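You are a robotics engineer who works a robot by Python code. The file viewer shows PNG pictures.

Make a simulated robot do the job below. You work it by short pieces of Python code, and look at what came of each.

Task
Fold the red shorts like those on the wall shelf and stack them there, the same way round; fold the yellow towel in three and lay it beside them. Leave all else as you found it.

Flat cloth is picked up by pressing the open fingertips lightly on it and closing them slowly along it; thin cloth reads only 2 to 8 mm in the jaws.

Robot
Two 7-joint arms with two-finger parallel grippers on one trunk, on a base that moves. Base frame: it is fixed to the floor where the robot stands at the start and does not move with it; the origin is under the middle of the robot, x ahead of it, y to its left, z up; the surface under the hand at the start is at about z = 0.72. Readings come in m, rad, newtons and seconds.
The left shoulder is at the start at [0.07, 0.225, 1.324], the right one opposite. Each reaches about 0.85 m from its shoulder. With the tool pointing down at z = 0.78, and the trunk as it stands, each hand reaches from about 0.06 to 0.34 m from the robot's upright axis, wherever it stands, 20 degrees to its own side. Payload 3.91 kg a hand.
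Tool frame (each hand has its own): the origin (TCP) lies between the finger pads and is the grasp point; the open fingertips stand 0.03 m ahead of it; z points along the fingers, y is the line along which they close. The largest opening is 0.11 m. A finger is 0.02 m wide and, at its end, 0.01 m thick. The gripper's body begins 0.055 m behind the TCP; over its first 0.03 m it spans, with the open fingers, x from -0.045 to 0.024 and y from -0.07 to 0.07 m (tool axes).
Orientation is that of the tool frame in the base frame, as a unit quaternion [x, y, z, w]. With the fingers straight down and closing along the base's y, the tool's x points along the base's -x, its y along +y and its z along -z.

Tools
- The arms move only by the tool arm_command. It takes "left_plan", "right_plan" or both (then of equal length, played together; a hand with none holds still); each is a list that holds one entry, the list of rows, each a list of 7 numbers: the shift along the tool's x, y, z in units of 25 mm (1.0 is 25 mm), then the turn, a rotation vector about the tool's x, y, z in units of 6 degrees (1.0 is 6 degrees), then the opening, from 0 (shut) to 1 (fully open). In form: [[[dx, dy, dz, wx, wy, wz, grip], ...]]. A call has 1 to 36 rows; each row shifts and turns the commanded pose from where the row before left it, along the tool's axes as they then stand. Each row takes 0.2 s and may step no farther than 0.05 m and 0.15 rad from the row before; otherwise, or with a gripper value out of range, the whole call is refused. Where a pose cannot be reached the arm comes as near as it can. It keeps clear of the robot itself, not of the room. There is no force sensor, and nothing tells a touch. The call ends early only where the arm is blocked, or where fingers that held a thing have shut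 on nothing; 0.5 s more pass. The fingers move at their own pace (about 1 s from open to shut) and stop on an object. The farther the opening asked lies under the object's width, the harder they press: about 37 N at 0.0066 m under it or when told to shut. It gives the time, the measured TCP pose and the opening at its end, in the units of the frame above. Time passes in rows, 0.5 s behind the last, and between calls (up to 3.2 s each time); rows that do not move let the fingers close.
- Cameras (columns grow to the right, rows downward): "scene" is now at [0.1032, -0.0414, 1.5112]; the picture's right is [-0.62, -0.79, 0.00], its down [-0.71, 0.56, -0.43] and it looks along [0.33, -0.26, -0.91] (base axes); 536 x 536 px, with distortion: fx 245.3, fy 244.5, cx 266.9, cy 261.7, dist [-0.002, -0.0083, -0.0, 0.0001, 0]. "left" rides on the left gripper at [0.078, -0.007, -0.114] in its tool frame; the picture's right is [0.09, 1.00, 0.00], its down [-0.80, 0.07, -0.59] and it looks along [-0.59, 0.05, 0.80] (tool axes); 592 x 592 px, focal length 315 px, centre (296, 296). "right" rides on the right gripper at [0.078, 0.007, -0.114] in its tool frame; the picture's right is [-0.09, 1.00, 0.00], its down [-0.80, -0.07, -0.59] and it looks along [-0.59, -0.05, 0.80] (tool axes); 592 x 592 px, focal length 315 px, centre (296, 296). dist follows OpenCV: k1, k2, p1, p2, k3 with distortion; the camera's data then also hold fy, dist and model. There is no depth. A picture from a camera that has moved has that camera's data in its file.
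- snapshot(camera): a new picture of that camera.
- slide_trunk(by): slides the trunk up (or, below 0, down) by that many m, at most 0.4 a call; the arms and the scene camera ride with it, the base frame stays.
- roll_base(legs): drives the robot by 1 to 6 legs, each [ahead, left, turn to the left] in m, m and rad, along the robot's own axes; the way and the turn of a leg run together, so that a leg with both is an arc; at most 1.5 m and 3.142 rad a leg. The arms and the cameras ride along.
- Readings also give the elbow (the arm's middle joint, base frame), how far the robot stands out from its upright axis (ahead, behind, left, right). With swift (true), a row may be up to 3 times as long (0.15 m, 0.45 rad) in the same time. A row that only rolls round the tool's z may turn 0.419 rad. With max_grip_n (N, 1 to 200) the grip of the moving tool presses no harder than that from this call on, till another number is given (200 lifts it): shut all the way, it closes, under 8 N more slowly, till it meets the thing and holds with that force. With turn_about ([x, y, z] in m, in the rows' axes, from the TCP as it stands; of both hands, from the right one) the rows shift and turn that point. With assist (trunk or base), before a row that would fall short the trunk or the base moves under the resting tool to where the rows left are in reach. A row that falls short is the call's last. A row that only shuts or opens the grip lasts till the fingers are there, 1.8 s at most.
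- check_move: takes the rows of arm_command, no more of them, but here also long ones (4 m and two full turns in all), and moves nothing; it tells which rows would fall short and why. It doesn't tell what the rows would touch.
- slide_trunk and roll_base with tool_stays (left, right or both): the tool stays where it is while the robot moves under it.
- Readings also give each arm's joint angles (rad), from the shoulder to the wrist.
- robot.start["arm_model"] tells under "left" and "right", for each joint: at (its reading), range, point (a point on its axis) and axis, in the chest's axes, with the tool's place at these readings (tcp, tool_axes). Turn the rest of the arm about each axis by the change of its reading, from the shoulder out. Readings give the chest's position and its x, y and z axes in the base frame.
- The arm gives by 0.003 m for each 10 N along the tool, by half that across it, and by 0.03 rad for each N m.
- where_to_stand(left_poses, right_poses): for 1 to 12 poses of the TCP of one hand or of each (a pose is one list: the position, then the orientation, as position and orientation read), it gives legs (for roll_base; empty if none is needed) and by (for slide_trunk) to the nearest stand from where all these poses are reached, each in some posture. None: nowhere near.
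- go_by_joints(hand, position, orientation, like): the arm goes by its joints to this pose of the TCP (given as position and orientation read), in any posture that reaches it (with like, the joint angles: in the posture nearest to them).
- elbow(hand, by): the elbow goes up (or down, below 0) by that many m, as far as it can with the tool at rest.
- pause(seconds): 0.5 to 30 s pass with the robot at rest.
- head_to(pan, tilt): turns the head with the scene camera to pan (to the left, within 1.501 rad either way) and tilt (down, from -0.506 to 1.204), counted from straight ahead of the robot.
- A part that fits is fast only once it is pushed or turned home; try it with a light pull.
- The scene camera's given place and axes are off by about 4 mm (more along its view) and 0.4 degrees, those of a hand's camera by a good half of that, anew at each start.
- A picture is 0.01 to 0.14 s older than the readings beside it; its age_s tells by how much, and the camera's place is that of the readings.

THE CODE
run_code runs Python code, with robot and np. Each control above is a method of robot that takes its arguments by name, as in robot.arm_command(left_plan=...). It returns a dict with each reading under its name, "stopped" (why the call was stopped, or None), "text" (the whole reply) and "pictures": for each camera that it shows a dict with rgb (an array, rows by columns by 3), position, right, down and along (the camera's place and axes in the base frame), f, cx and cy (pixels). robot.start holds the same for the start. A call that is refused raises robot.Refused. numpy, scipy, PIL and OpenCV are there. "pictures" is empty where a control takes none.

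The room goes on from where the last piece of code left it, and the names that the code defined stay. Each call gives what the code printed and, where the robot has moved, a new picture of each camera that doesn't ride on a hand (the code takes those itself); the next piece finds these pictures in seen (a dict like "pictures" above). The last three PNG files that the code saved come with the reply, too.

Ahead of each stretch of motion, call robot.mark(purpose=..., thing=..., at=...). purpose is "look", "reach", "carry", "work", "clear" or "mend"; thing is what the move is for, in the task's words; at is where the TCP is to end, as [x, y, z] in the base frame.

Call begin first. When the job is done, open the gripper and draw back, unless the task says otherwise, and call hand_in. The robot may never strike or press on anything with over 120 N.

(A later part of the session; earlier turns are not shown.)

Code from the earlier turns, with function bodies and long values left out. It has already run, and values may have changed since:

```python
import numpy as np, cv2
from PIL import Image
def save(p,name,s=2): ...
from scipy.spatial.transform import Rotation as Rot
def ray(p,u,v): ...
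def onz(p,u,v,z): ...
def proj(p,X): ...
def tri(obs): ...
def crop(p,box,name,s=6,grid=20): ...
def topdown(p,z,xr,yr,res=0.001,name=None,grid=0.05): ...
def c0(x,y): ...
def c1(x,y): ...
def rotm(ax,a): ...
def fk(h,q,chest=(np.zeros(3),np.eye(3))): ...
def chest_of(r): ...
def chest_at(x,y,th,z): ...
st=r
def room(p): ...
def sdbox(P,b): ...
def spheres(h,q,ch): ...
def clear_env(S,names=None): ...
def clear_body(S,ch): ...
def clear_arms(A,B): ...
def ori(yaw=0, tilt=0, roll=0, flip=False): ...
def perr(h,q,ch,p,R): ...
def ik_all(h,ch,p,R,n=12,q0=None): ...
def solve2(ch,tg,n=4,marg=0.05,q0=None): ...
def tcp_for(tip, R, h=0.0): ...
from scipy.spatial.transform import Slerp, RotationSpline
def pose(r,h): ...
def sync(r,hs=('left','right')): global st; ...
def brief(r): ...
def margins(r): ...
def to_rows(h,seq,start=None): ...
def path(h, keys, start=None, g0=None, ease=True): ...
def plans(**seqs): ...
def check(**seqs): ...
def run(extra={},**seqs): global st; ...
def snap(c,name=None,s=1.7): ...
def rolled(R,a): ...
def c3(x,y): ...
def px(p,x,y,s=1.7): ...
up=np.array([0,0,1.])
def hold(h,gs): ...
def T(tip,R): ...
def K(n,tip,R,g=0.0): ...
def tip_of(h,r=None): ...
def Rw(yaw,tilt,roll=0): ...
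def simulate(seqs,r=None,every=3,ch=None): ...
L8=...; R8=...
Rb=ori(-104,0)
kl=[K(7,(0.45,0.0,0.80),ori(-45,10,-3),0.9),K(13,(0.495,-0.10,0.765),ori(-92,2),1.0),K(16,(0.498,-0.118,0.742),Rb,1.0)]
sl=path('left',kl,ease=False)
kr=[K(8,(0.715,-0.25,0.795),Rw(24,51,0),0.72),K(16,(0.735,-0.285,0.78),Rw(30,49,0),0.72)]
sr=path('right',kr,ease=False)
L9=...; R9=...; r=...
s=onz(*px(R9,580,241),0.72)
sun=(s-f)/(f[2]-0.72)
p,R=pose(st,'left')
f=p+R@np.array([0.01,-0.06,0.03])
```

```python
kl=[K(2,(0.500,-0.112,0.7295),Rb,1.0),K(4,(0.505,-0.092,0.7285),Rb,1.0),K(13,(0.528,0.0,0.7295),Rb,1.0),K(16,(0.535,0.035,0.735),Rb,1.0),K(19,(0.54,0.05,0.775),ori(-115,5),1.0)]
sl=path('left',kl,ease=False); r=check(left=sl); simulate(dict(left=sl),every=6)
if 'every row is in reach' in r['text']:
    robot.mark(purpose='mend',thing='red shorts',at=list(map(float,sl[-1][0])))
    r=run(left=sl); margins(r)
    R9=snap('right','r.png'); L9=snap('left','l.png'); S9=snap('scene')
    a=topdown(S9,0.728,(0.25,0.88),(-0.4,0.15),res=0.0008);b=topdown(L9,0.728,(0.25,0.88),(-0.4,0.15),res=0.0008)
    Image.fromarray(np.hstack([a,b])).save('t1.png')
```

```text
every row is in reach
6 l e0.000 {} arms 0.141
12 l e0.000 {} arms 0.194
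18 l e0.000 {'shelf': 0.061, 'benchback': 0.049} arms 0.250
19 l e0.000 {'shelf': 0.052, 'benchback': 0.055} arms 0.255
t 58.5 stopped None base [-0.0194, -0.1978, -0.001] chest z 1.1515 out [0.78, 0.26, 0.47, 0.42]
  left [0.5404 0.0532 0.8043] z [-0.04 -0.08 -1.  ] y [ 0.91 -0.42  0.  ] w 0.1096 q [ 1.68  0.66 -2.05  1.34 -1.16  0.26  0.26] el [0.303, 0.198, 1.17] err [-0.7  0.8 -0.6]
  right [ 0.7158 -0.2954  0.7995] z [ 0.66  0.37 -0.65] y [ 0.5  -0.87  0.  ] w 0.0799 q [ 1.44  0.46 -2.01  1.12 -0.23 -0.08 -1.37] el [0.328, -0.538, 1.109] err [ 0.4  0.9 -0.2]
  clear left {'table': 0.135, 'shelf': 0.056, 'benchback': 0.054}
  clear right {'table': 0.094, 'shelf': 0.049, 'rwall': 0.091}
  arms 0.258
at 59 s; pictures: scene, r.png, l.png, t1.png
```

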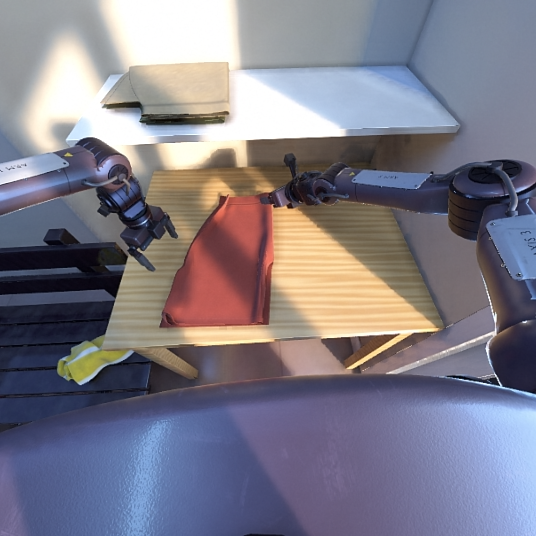

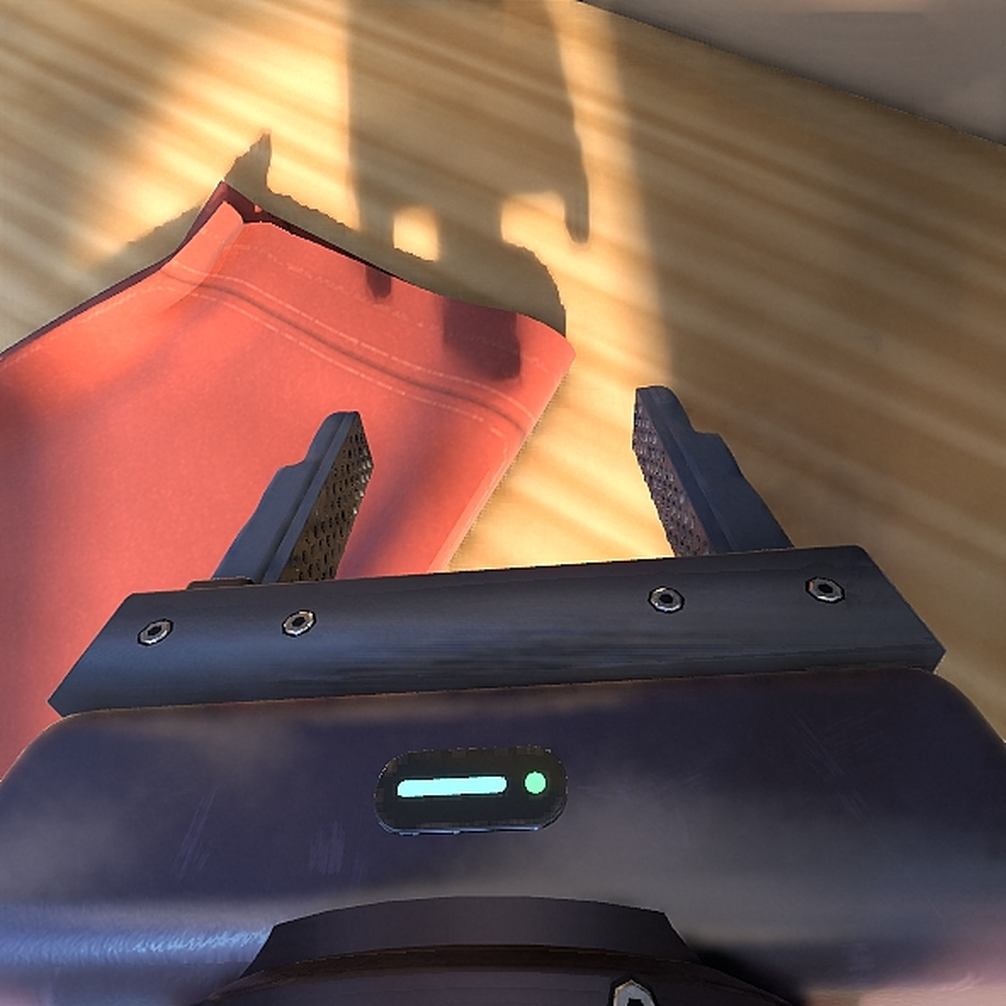

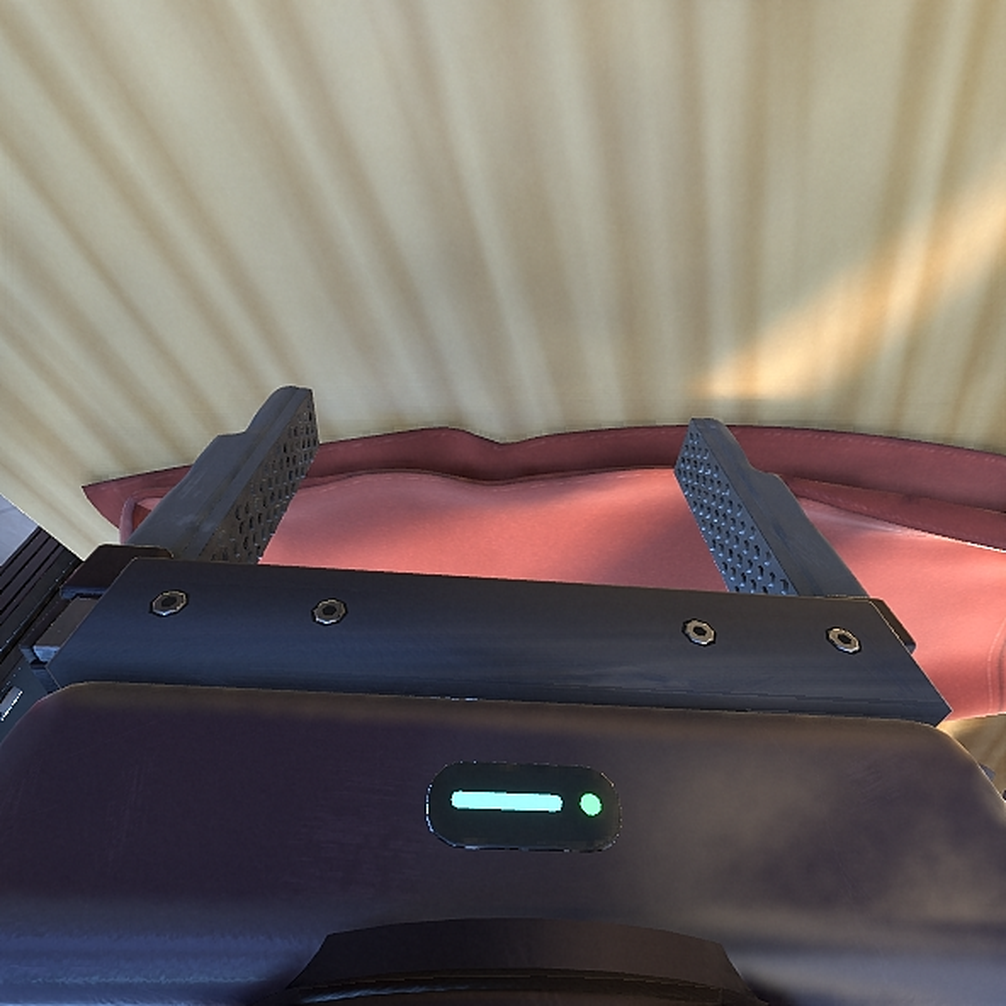

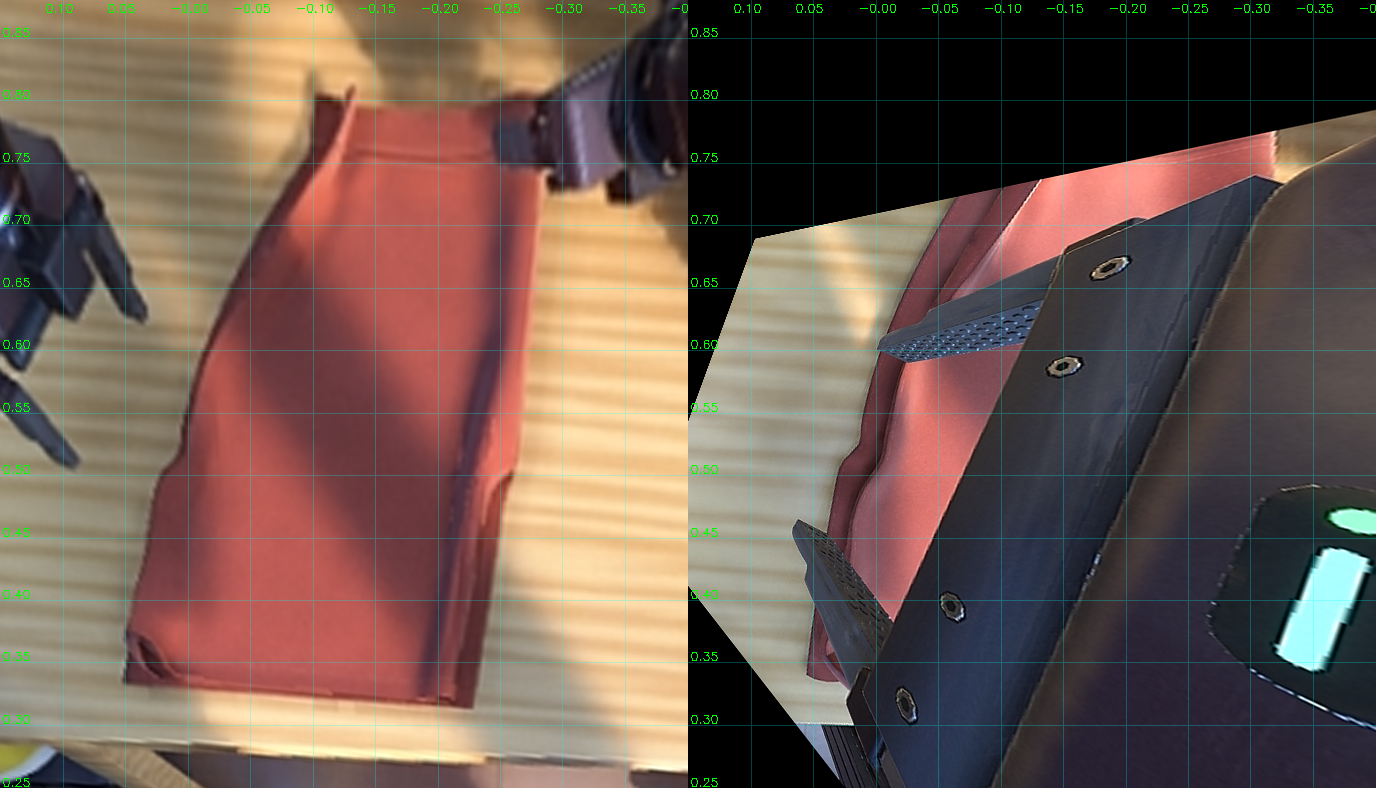

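```python
crop(S9,(145,285,215,340),'c0.png',12); crop(L9,(30,260,130,340),'c1.png',9)
print('top corner',onz(*px(R9,224,200),0.755),'low',onz(*px(R9,222,180),0.7315),'fold',onz(*px(R9,573,347),0.735))
RrA=ori(52,49,0,True); RlA=ori(-55,49,0,True)
for (bx,by,cz) in [(0.03,-0.18,1.15),(0.03,-0.18,1.10),(0.05,-0.18,1.12)]:
    ch=chest_at(bx,by,0,cz)
    tg={'right':(tcp_for([0.778,-0.272,0.72],RrA),RrA),'left':(tcp_for([0.788,-0.115,0.72],RlA),RlA)}
    q0=np.r_[st['right_joint angles'],np.array(st['right_joint angles'])*np.array([1,1,1,1,1,1,-1])]
    x,info=solve2(ch,tg,n=2,marg=0.04,q0=q0); print(bx,by,cz,x.round(2),info)
```

```text
top corner [ 0.7828 -0.1338  0.755 ] low [ 0.8042 -0.1023  0.7315] fold [ 0.7922 -0.285   0.735 ]
0.03 -0.18 1.15 [ 1.27  0.26 -2.05  0.57 -0.11  0.52 -1.65  1.21  0.07 -2.25  0.26  0.06
  0.68 -1.43] {'right': {'err': 0.0, 'table': 0.039, 'shelf': 0.049, 'body': 0.097, 'elbow': array([ 0.38, -0.47,  1.06])}, 'left': {'err': 0.0, 'table': 0.039, 'body': 0.075, 'elbow': array([0.38, 0.05, 1.03])}, 'arms': 0.171}
0.03 -0.18 1.1 [ 1.42  0.36 -2.09  0.79 -0.14  0.46 -1.58  1.44  0.19 -2.43  0.62  0.16
  0.55 -1.24] {'right': {'err': 0.0, 'table': 0.039, 'shelf': 0.049, 'body': 0.112, 'elbow': array([ 0.38, -0.49,  1.05])}, 'left': {'err': 0.0, 'table': 0.039, 'body': 0.1, 'elbow': array([0.39, 0.09, 1.05])}, 'arms': 0.171}
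0.05 -0.18 1.12 [ 1.38  0.42 -2.04  0.88 -0.15  0.39 -1.64  1.44  0.25 -2.39  0.74  0.14
  0.47 -1.31] {'right': {'err': 0.0, 'table': 0.039, 'shelf': 0.041, 'body': 0.117, 'elbow': array([ 0.39, -0.51,  1.06])}, 'left': {'err': 0.0, 'table': 0.039, 'shelf': 0.05, 'body': 0.106, 'elbow': array([0.41, 0.11, 1.07])}, 'arms': 0.171}
at 59 s; pictures: c0.png, c1.png
```

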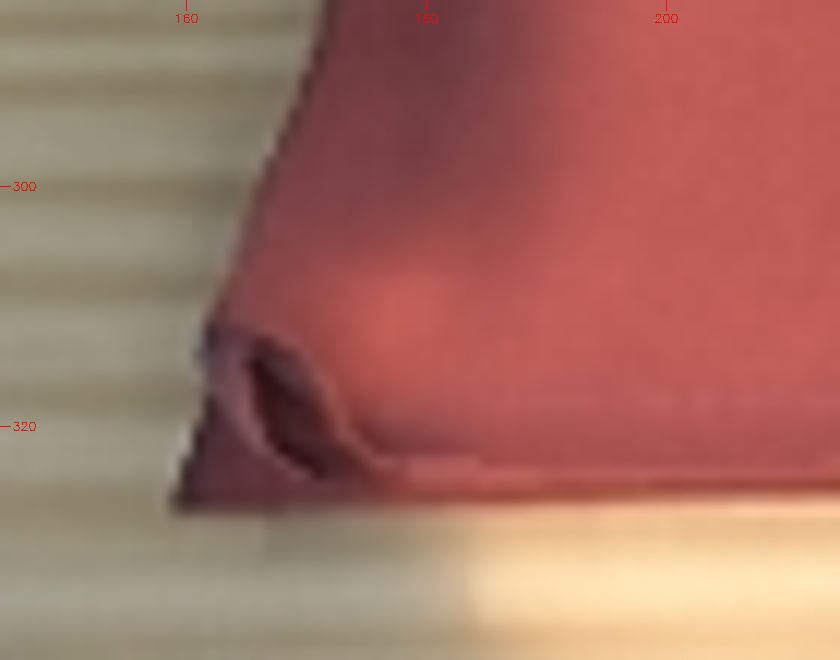

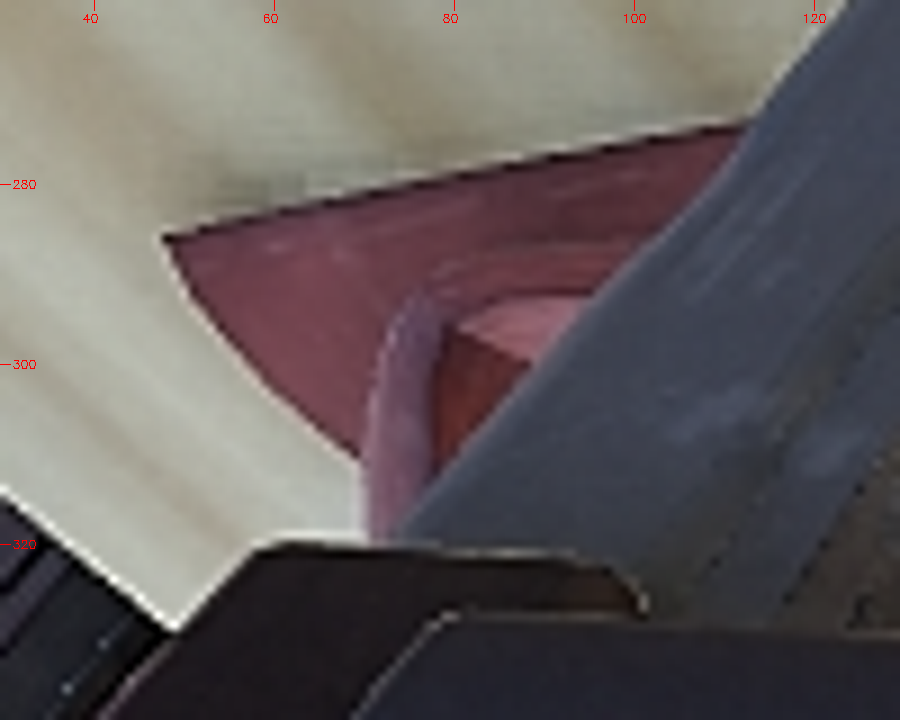

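```python
Rs=ori(-135,0)
kl=[K(5,(0.45,0.0,0.77),ori(-128,2),0.3),K(8,(0.40,-0.012,0.738),Rs,0.05),K(10,(0.385,0.003,0.7285),Rs,0.05),K(16,(0.335,0.052,0.7265),Rs,0.05),K(18,(0.322,0.066,0.732),Rs,0.05),K(22,(0.36,0.085,0.79),ori(-155,0),0.4)]
sl=path('left',kl,ease=False)
def Rlf(yaw,tilt,roll=0): return rolled(ori(yaw,tilt,0,True),roll)
kl2=[K(30,(0.52,0.02,0.80),Rlf(-25,28),0.68),K(36,(0.66,-0.06,0.785),Rlf(-42,45),0.68)]
sl=path('left',kl+kl2,ease=False)
r=check(left=sl); simulate(dict(left=sl),every=4)
```

```text
every row is in reach
4 l e0.000 {} arms 0.225
8 l e0.000 {} arms 0.241
12 l e0.000 {} arms 0.286
16 l e0.000 {} arms 0.326
20 l e0.000 {} arms 0.326
24 l e0.000 {} arms 0.326
28 l e0.000 {} arms 0.301
32 l e0.000 {} arms 0.251
36 l e0.000 {'shelf': 0.048} arms 0.191
at 59 s; pictures: scene
```

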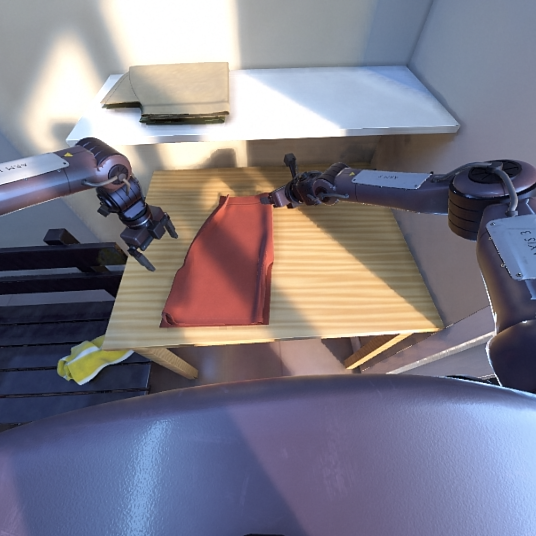

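```python
print(st['time'],tip_of('left'))
robot.mark(purpose='mend',thing='red shorts',at=list(map(float,sl[21][0])))
r=run(left=sl[:22])
robot.mark(purpose='reach',thing='red shorts',at=list(map(float,sl[-1][0])))
r=run(left=sl[22:]); margins(r)
R9=snap('right'); L9=snap('left','l.png'); S9=snap('scene')
crop(S9,(145,180,305,340),'c0.png',6)
```

```text
58.5 [0.5393 0.0507 0.7744]
t 63.3 stopped None base [-0.0194, -0.1978, -0.001] chest z 1.154 out [0.78, 0.26, 0.57, 0.42]
  left [0.3596 0.0863 0.8196] z [-0. -0. -1.] y [ 0.42 -0.91  0.  ] w 0.0443 q [ 1.78  1.18 -2.07  2.13 -1.26 -0.09 -0.22] el [0.184, 0.299, 1.172] err [-0.4  1.3 -0.4]
  right [ 0.716  -0.2949  0.7992] z [ 0.66  0.37 -0.65] y [ 0.5  -0.87  0.  ] w 0.0799 q [ 1.44  0.45 -2.01  1.11 -0.23 -0.08 -1.37] el [0.329, -0.537, 1.109] err [ 0.6  1.4 -0.5]
t 66.7 stopped None base [-0.0194, -0.1978, -0.001] chest z 1.1529 out [0.78, 0.26, 0.49, 0.42]
  left [ 0.6435 -0.0449  0.8061] z [ 0.53 -0.48 -0.71] y [-0.67 -0.74  0.  ] w 0.0745 q [ 1.53  0.74 -2.05  1.41 -0.27  0.06 -1.57] el [0.288, 0.217, 1.134] err [-0.7  0.9 -0.1]
  right [ 0.7154 -0.2952  0.7999] z [ 0.66  0.37 -0.65] y [ 0.5  -0.87  0.01] w 0.0799 q [ 1.44  0.46 -2.01  1.12 -0.23 -0.08 -1.37] el [0.328, -0.538, 1.11] err [0.  1.1 0.2]
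  clear left {'table': 0.105, 'shelf': 0.048, 'benchback': 0.109}
  clear right {'table': 0.094, 'shelf': 0.049, 'rwall': 0.091}
  arms 0.196
at 67 s; pictures: scene, l.png, c0.png
```

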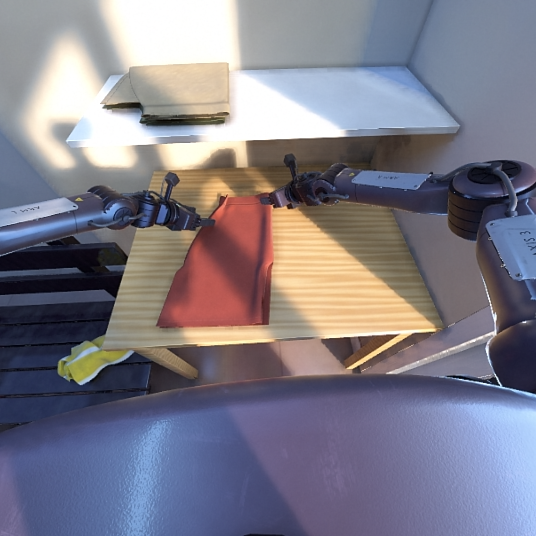

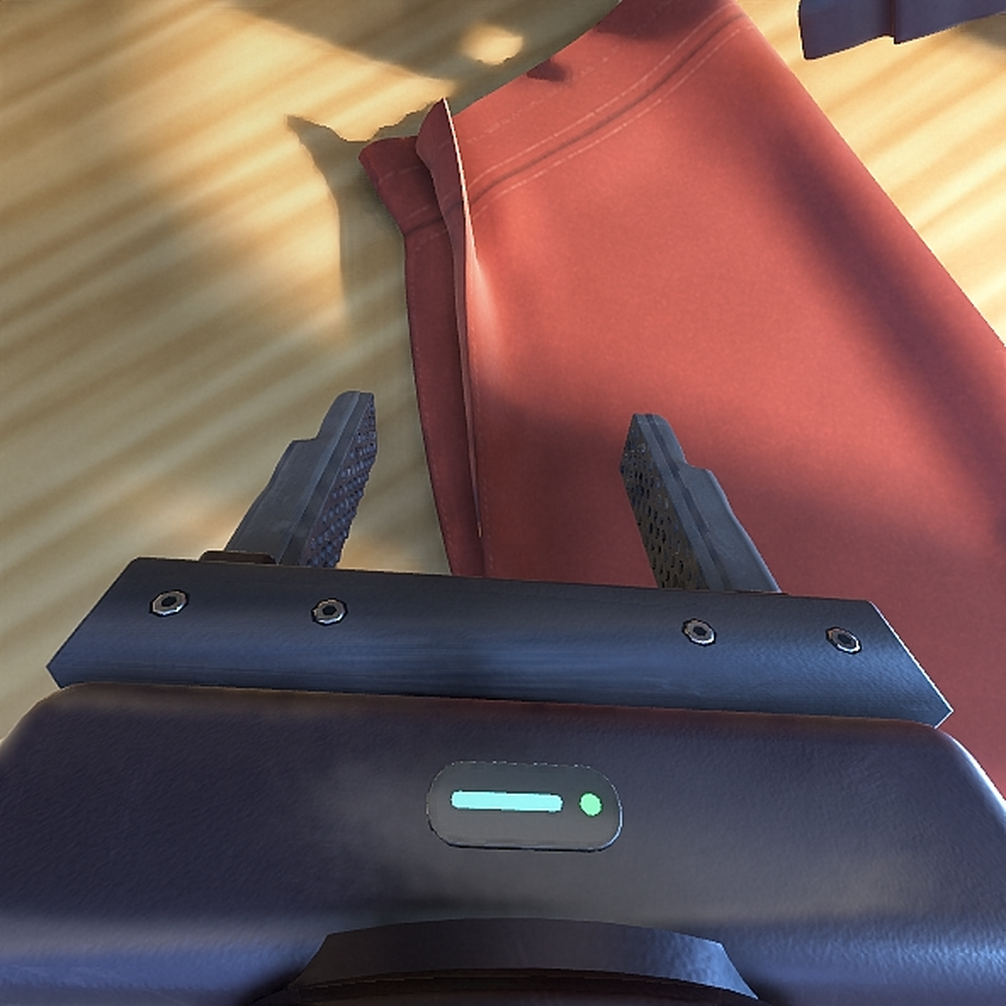

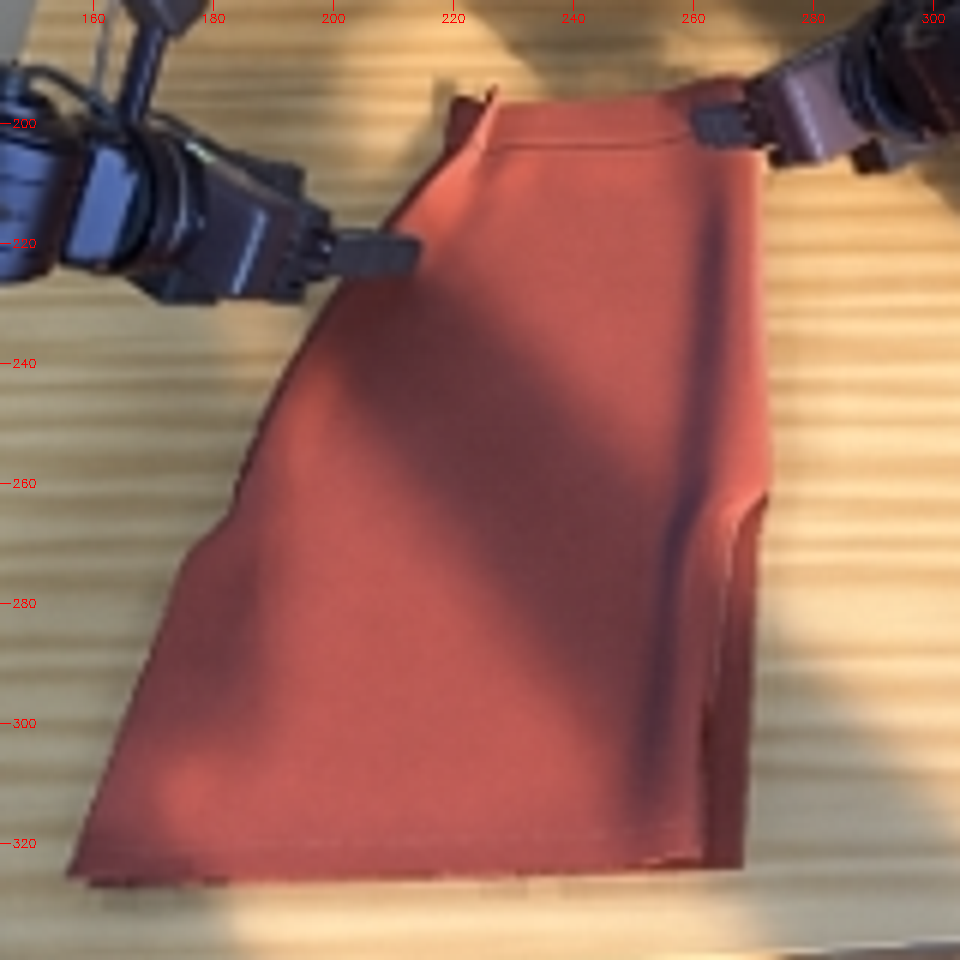

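```python
ch=chest_at(0.04,-0.175,0,1.153)
for h in('left','right'):
    S=spheres(h,st[h+'_joint angles'],ch)[0]; c=clear_env(S); print(h,{k:(round(float(v.min()),3),int(v.argmin())) for k,v in c.items() if v.min()<0.12}, fk(h,st[h+'_joint angles'],ch)[2][3:6])
print('top corner',tri([px(L9,445,98),px(R9,224,200)]),'low',tri([px(L9,360,153),px(R9,222,180)]))
topdown(S9,0.727,(0.25,0.88),(-0.4,0.15),res=0.0008,name='t1.png',grid=0.025)
```

```text
left {'table': (0.108, 11), 'shelf': (0.039, 9), 'benchback': (0.088, 12)} [[0.3422 0.2393 1.1339]
 [0.5506 0.1    0.9969]
 [0.5933 0.0676 0.9445]]
right {'table': (0.097, 12), 'shelf': (0.007, 8), 'rwall': (0.112, 3)} [[ 0.3831 -0.516   1.1113]
 [ 0.5946 -0.3775  0.9784]
 [ 0.6404 -0.3447  0.929 ]]
top corner (array([ 0.7835, -0.1327,  0.7553]), [0.0008975024050212787, 0.0008975024050213894]) low (array([ 0.8047, -0.1005,  0.7305]), [7.117643638184145e-05, 7.11764363818403e-05])
at 67 s; pictures: t1.png
```

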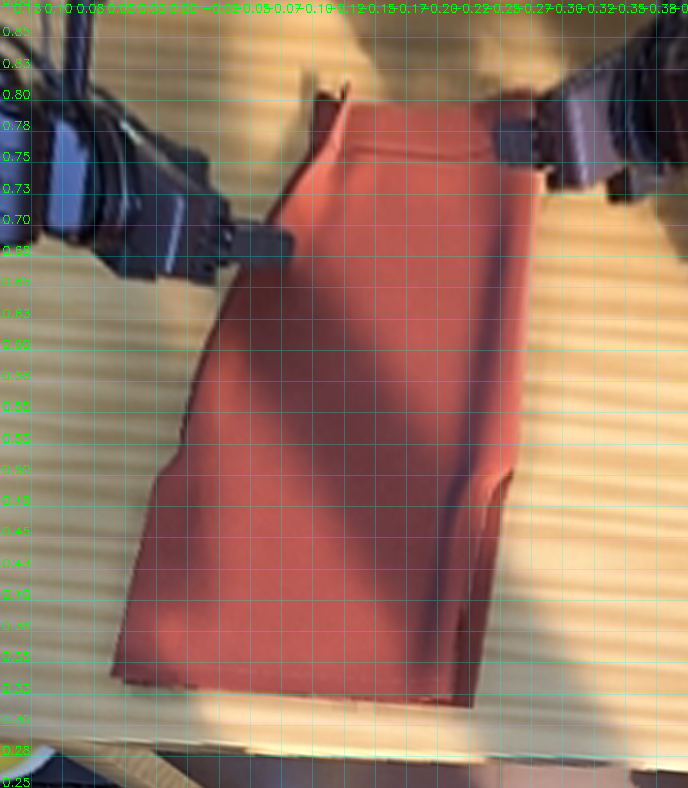

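```python
robot.mark(purpose='reach',thing='red shorts',at=[0.70,-0.02,0.806])
r=robot.roll_base(legs=[[0.055,0.022,0.0]],tool_stays='right'); sync(r); brief(r); margins(r)
def tilt_close(R,inner_sign,deg):
    # turn about the horizontal axis across the closing line so the inner finger is higher by deg
    y=R[:,1]*inner_sign; ax=np.cross(y,up); ax/=np.linalg.norm(ax)
    return rotm(ax,np.radians(deg))@R
def pinch_pose(inner,R,inner_sign,w):
    # TCP so that the inner finger's lowest inner edge is at 'inner' with opening w
    return tcp_for(inner,R)-R[:,1]*inner_sign*w/2
RrA=ori(52,50,0,True); RlA=ori(-55,50,0,True)
print(RrA[:,1],RlA[:,1])
RrA=tilt_close(RrA,-1,2.5); RlA=tilt_close(RlA,1,2.5)
inR=np.array([0.744,-0.247,0.7215]); inL=np.array([0.754,-0.140,0.7215]); W=0.08
gr=pinch_pose(inR,RrA,-1,W); gl=pinch_pose(inL,RlA,1,W)
print(gr,gl,inR+RrA[:,1]*W,inL-RlA[:,1]*W)
sr=path('right',[(7,gr+np.array([-0.006,0,0.034]),Rw(46,50),0.73),(12,gr+0.012*up,RrA,0.73),(15,gr,RrA,0.73)])
sl=path('left',[(7,gl+np.array([-0.015,-0.012,0.043]),Rlf(-52,50),0.73),(10,gl+np.array([-0.008,-0.024,0.014]),RlA,0.73),(13,gl+0.005*up,RlA,0.73),(15,gl,RlA,0.73)])
r=check(right=sr,left=sl); simulate(dict(right=sr,left=sl),every=2)
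```

```text
t 68.5 stopped None base [0.042, -0.1741, -0.002] chest z 1.1529 out [0.73, 0.26, 0.49, 0.47]
  left [ 0.6986 -0.023   0.806 ] z [ 0.53 -0.47 -0.71] y [-0.67 -0.74 -0.  ] w 0.0745 q [ 1.53  0.74 -2.05  1.42 -0.27  0.05 -1.57] el [0.343, 0.239, 1.134] err [0. 0. 0.]
  right [ 0.7161 -0.2962  0.8004] z [ 0.66  0.37 -0.65] y [ 0.5  -0.87  0.  ] w 0.0799 q [ 1.47  0.65 -2.03  1.41 -0.2  -0.2  -1.4 ] el [0.358, -0.5669, 1.12] err [0. 0. 0.]
  clear left {'table': 0.104, 'shelf': 0.04, 'benchback': 0.086}
  clear right {'table': 0.094, 'shelf': 0.047, 'rwall': 0.063}
  arms 0.209
[ 0.788  -0.6157  0.    ] [-0.8192 -0.5736  0.    ]
[ 0.7662 -0.2854  0.7467] [ 0.7782 -0.1028  0.7467] [ 0.807  -0.2962  0.718 ] [ 0.8195 -0.0942  0.718 ]
every row is in reach
2 r e0.000 {'shelf': 0.036} l e0.000 {'shelf': 0.032} arms 0.189
4 r e0.000 {'shelf': 0.027} l e0.000 {'shelf': 0.019} arms 0.167
6 r e0.000 {'shelf': 0.023} l e0.000 {'shelf': 0.013} arms 0.151
8 r e0.000 {'table': 0.067, 'shelf': 0.027} l e0.000 {'table': 0.07, 'shelf': 0.024} arms 0.145
10 r e0.000 {'table': 0.054, 'shelf': 0.037} l e0.000 {'table': 0.047, 'shelf': 0.044} arms 0.152
12 r e0.000 {'table': 0.044, 'shelf': 0.041} l e0.000 {'table': 0.041, 'shelf': 0.049} arms 0.175
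14 r e0.000 {'table': 0.038, 'shelf': 0.045} l e0.000 {'table': 0.037, 'shelf': 0.052} arms 0.175
15 r e0.000 {'table': 0.036, 'shelf': 0.047} l e0.000 {'table': 0.036, 'shelf': 0.054} arms 0.175
at 69 s; pictures: scene
```

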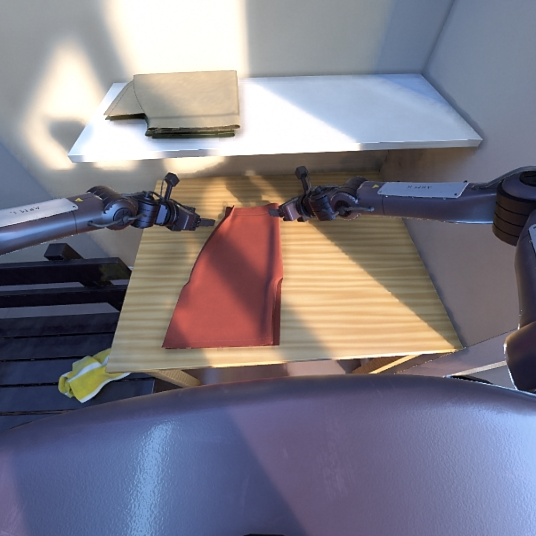

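```python
def PK(n,inner,R,sg,w): return (n,pinch_pose(np.array(inner),R,sg,w),R,w/0.11)
sr=path('right',[PK(6,(0.728,-0.245,0.753),Rw(42,55),-1,0.085),PK(12,(0.742,-0.246,0.733),tilt_close(Rw(51,51),-1,2),-1,0.082),(16,gr,RrA,0.73)])
sl=path('left',[PK(6,(0.70,-0.13,0.752),Rlf(-50,56),1,0.10),PK(10,(0.738,-0.155,0.739),Rlf(-54,53),1,0.10),PK(13,(0.752,-0.143,0.728),RlA,1,0.092),(16,gl,RlA,0.73)])
r=check(right=sr,left=sl); simulate(dict(right=sr,left=sl),every=2)
```

```text
every row is in reach
2 r e0.000 {'shelf': 0.046, 'rwall': 0.068} l e0.000 {'shelf': 0.049} arms 0.201
4 r e0.000 {'shelf': 0.048} l e0.000 {'shelf': 0.061} arms 0.192
6 r e0.000 {'table': 0.066, 'shelf': 0.054} l e0.000 {'table': 0.064, 'shelf': 0.069} arms 0.183
8 r e0.000 {'table': 0.057, 'shelf': 0.051} l e0.000 {'table': 0.056, 'shelf': 0.058} arms 0.167
10 r e0.000 {'table': 0.05, 'shelf': 0.048} l e0.000 {'table': 0.05, 'shelf': 0.049} arms 0.164
12 r e0.000 {'table': 0.044, 'shelf': 0.045} l e0.000 {'table': 0.042, 'shelf': 0.049} arms 0.175
14 r e0.000 {'table': 0.039, 'shelf': 0.046} l e0.000 {'table': 0.038, 'shelf': 0.052} arms 0.175
16 r e0.000 {'table': 0.036, 'shelf': 0.048} l e0.000 {'table': 0.036, 'shelf': 0.054} arms 0.175
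at 69 s; pictures: scene
```

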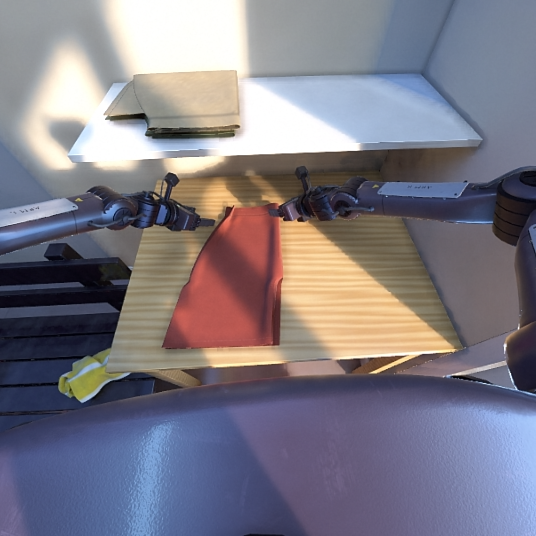

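```python
robot.mark(purpose='reach',thing='red shorts',at=list(map(float,gr)))
r=run(right=sr,left=sl); margins(r)
R10=snap('right','r.png'); L10=snap('left','l.png'); S10=snap('scene')
```

```text
t 72.7 stopped None base [0.0419, -0.1742, -0.002] chest z 1.153 out [0.8, 0.26, 0.33, 0.38]
  left [ 0.78   -0.1043  0.7493] z [ 0.42 -0.65 -0.64] y [-0.82 -0.57  0.05] w 0.0797 q [ 1.25  0.18 -2.02  0.47 -0.11  0.6  -1.64] el [0.391, 0.085, 1.05] err [ 1.8 -1.5  2.6]
  right [ 0.7664 -0.285   0.7491] z [ 0.45  0.63 -0.64] y [ 0.79 -0.61 -0.05] w 0.0802 q [ 1.3   0.34 -2.08  0.7  -0.06  0.5  -1.58] el [0.385, -0.484, 1.067] err [0.2 0.4 2.4]
  clear left {'table': 0.04, 'shelf': 0.053, 'benchback': 0.102}
  clear right {'table': 0.041, 'shelf': 0.045, 'rwall': 0.146}
  arms 0.174
at 73 s; pictures: scene, r.png, l.png
```

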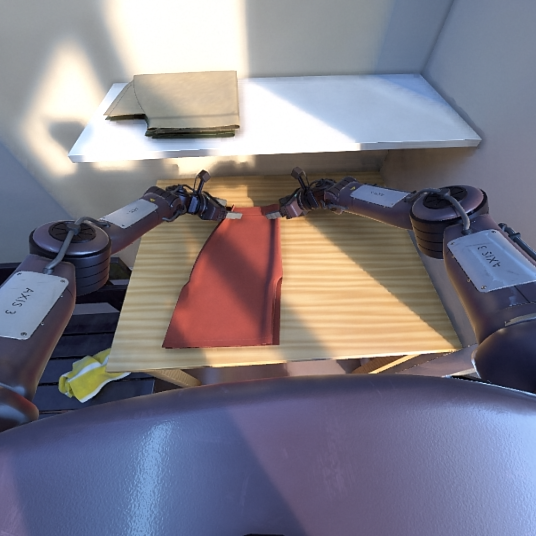

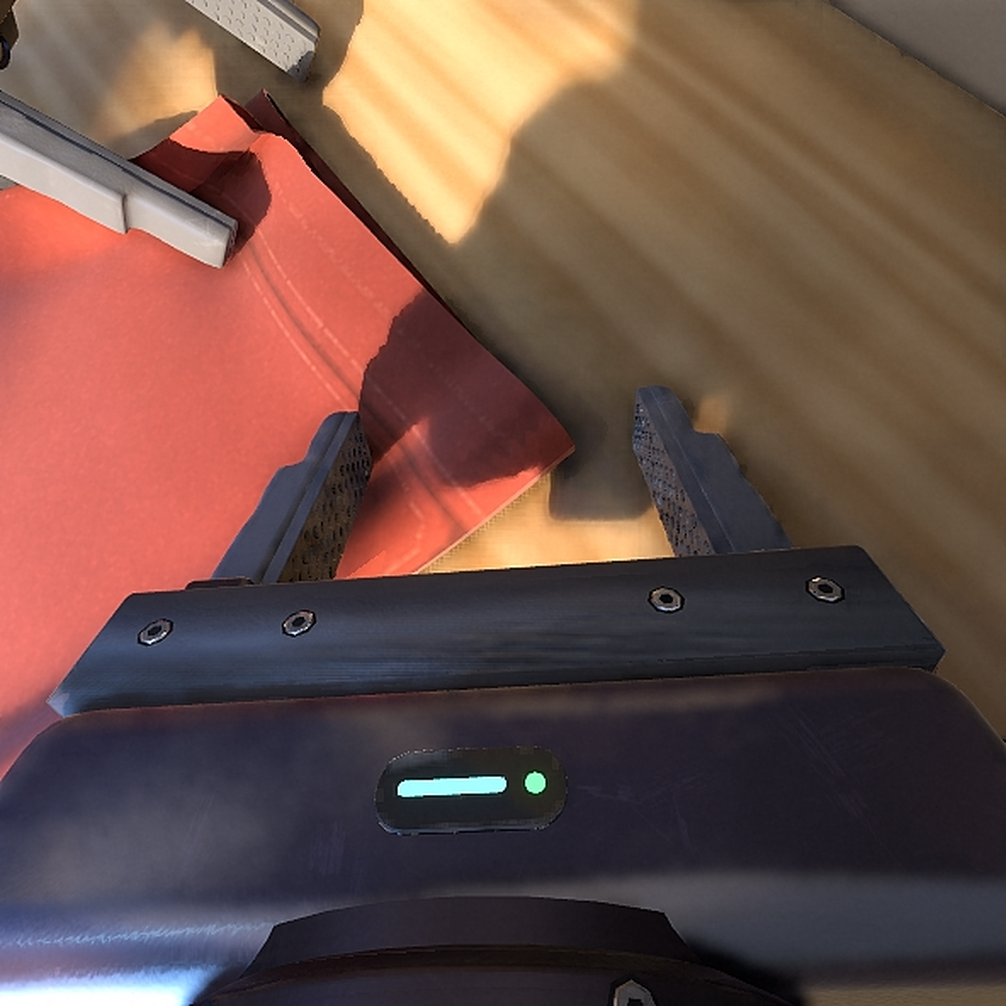

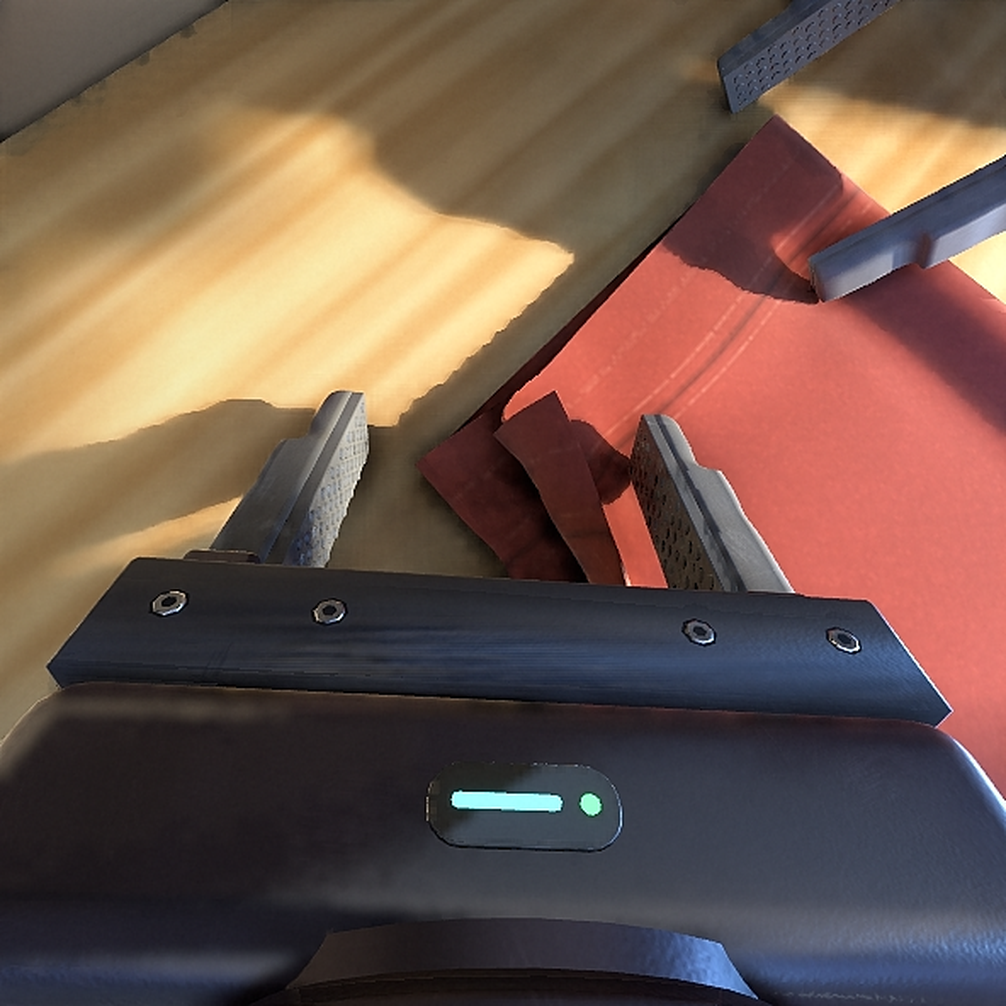

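```python
def close_seq(inner,R,sg,w0,w1=0.012,n=10,dz=0.0,R1=None):
    ws=np.linspace(w0,w1,n+1); seq=[]
    Rs_=Slerp([0,1],Rot.from_matrix(np.array([R,R if R1 is None else R1])))(np.linspace(0,1,n+1)).as_matrix()
    for i in range(n+1):
        g=ws[i+1]/0.11 if i<n else 0.0
        seq.append((pinch_pose(np.array(inner)+up*dz*i/n,Rs_[i],sg,ws[i]),Rs_[i],g))
    seq.append((seq[-1][0],seq[-1][1],0.0))
    return seq
sr=close_seq(inR,RrA,-1,0.08); sl=close_seq(inL,RlA,1,0.08)
r=check(right=sr,left=sl)
if 'every row is in reach' in r['text']:
    robot.mark(purpose='work',thing='red shorts',at=list(map(float,sr[-1][0])))
    r=run(right=sr,left=sl); margins(r)
    R10=snap('right','r.png'); L10=snap('left','l.png'); S10=snap('scene')
```

```text
every row is in reach
t 76.0 stopped None base [0.0419, -0.1741, -0.002] chest z 1.1529 out [0.74, 0.26, 0.37, 0.41]
  left [ 0.7518 -0.1244  0.7516] z [ 0.42 -0.65 -0.64] y [-0.82 -0.57  0.04] w 0.0049 q [ 1.3   0.3  -2.02  0.78 -0.12  0.42 -1.65] el [0.39, 0.121, 1.068] err [ 1.4 -2.1  3.4]
  right [ 0.7407 -0.2639  0.7513] z [ 0.45  0.63 -0.63] y [ 0.79 -0.61 -0.04] w 0.007 q [ 1.34  0.42 -2.08  0.92 -0.05  0.36 -1.6 ] el [0.381, -0.506, 1.079] err [1.2 0.6 3.1]
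  clear left {'table': 0.042, 'shelf': 0.053, 'benchback': 0.12}
  clear right {'table': 0.042, 'shelf': 0.055, 'rwall': 0.124}
  arms 0.133
at 76 s; pictures: scene, r.png, l.png
```

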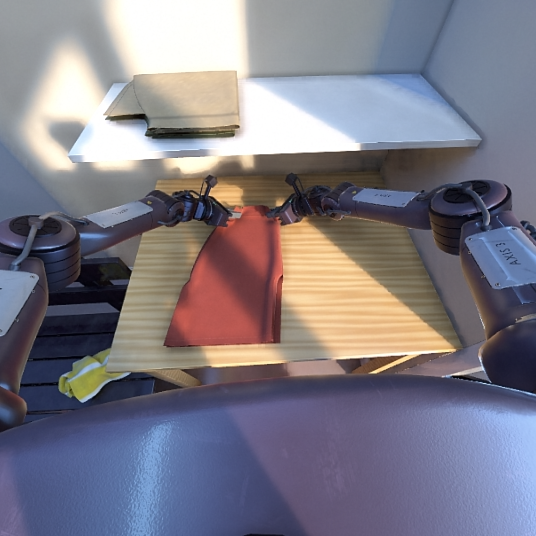

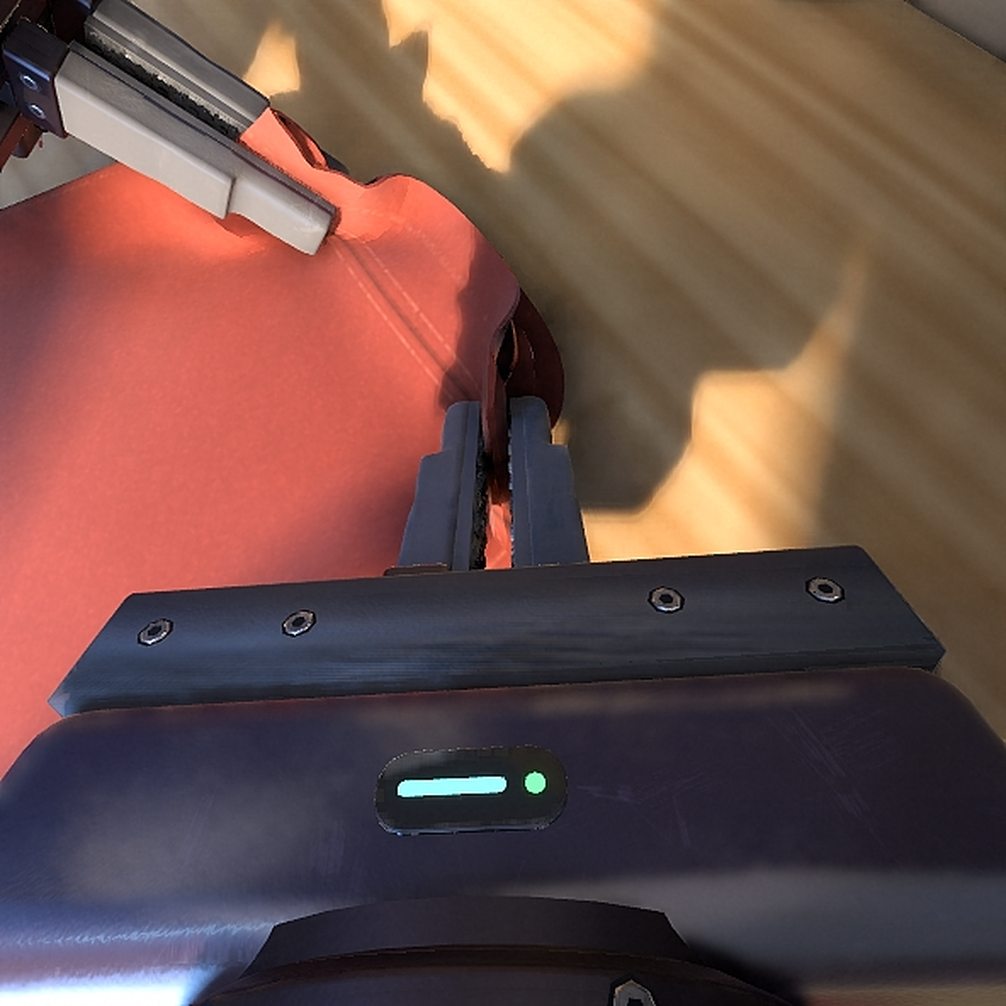

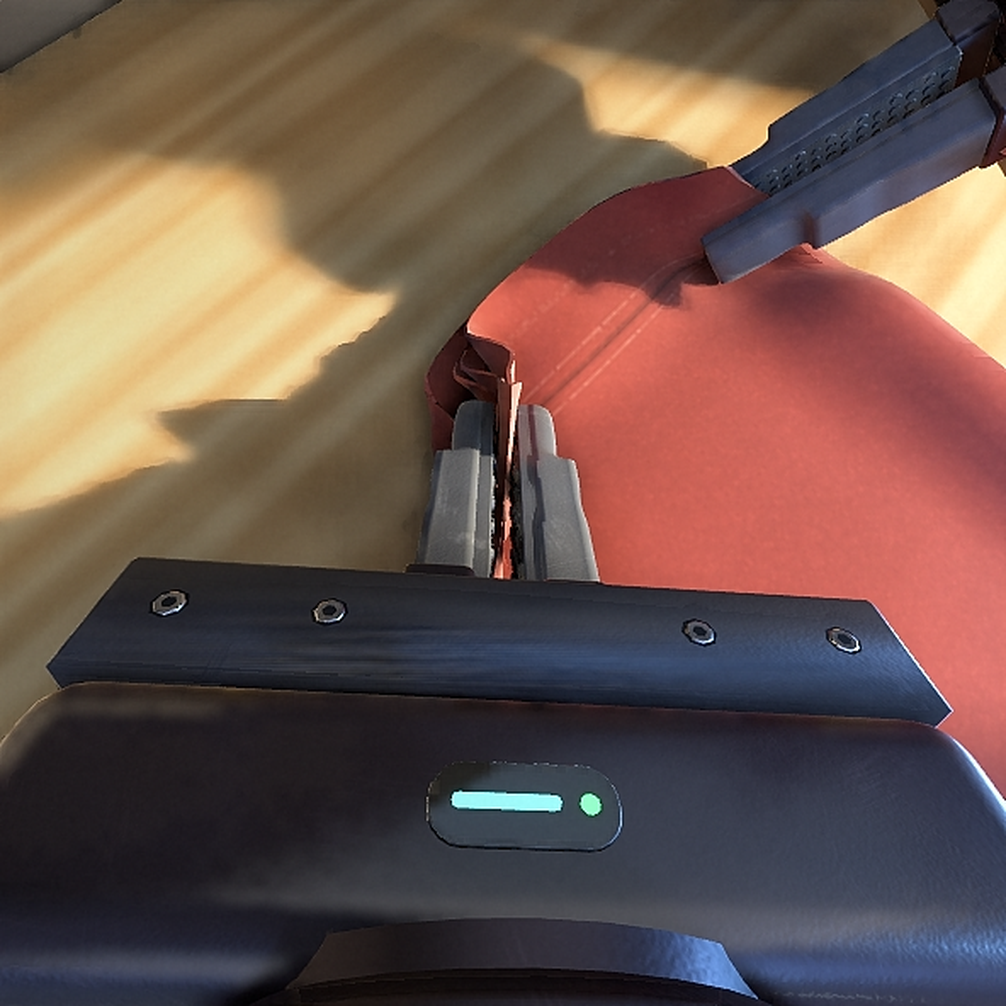

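```python
crop(L10,(235,180,335,290),'c0.png',9); crop(R10,(255,150,355,310),'c1.png',6); crop(R10,(120,45,260,165),'c2.png',7)
```

```text
at 76 s; pictures: c0.png, c1.png, c2.png
```

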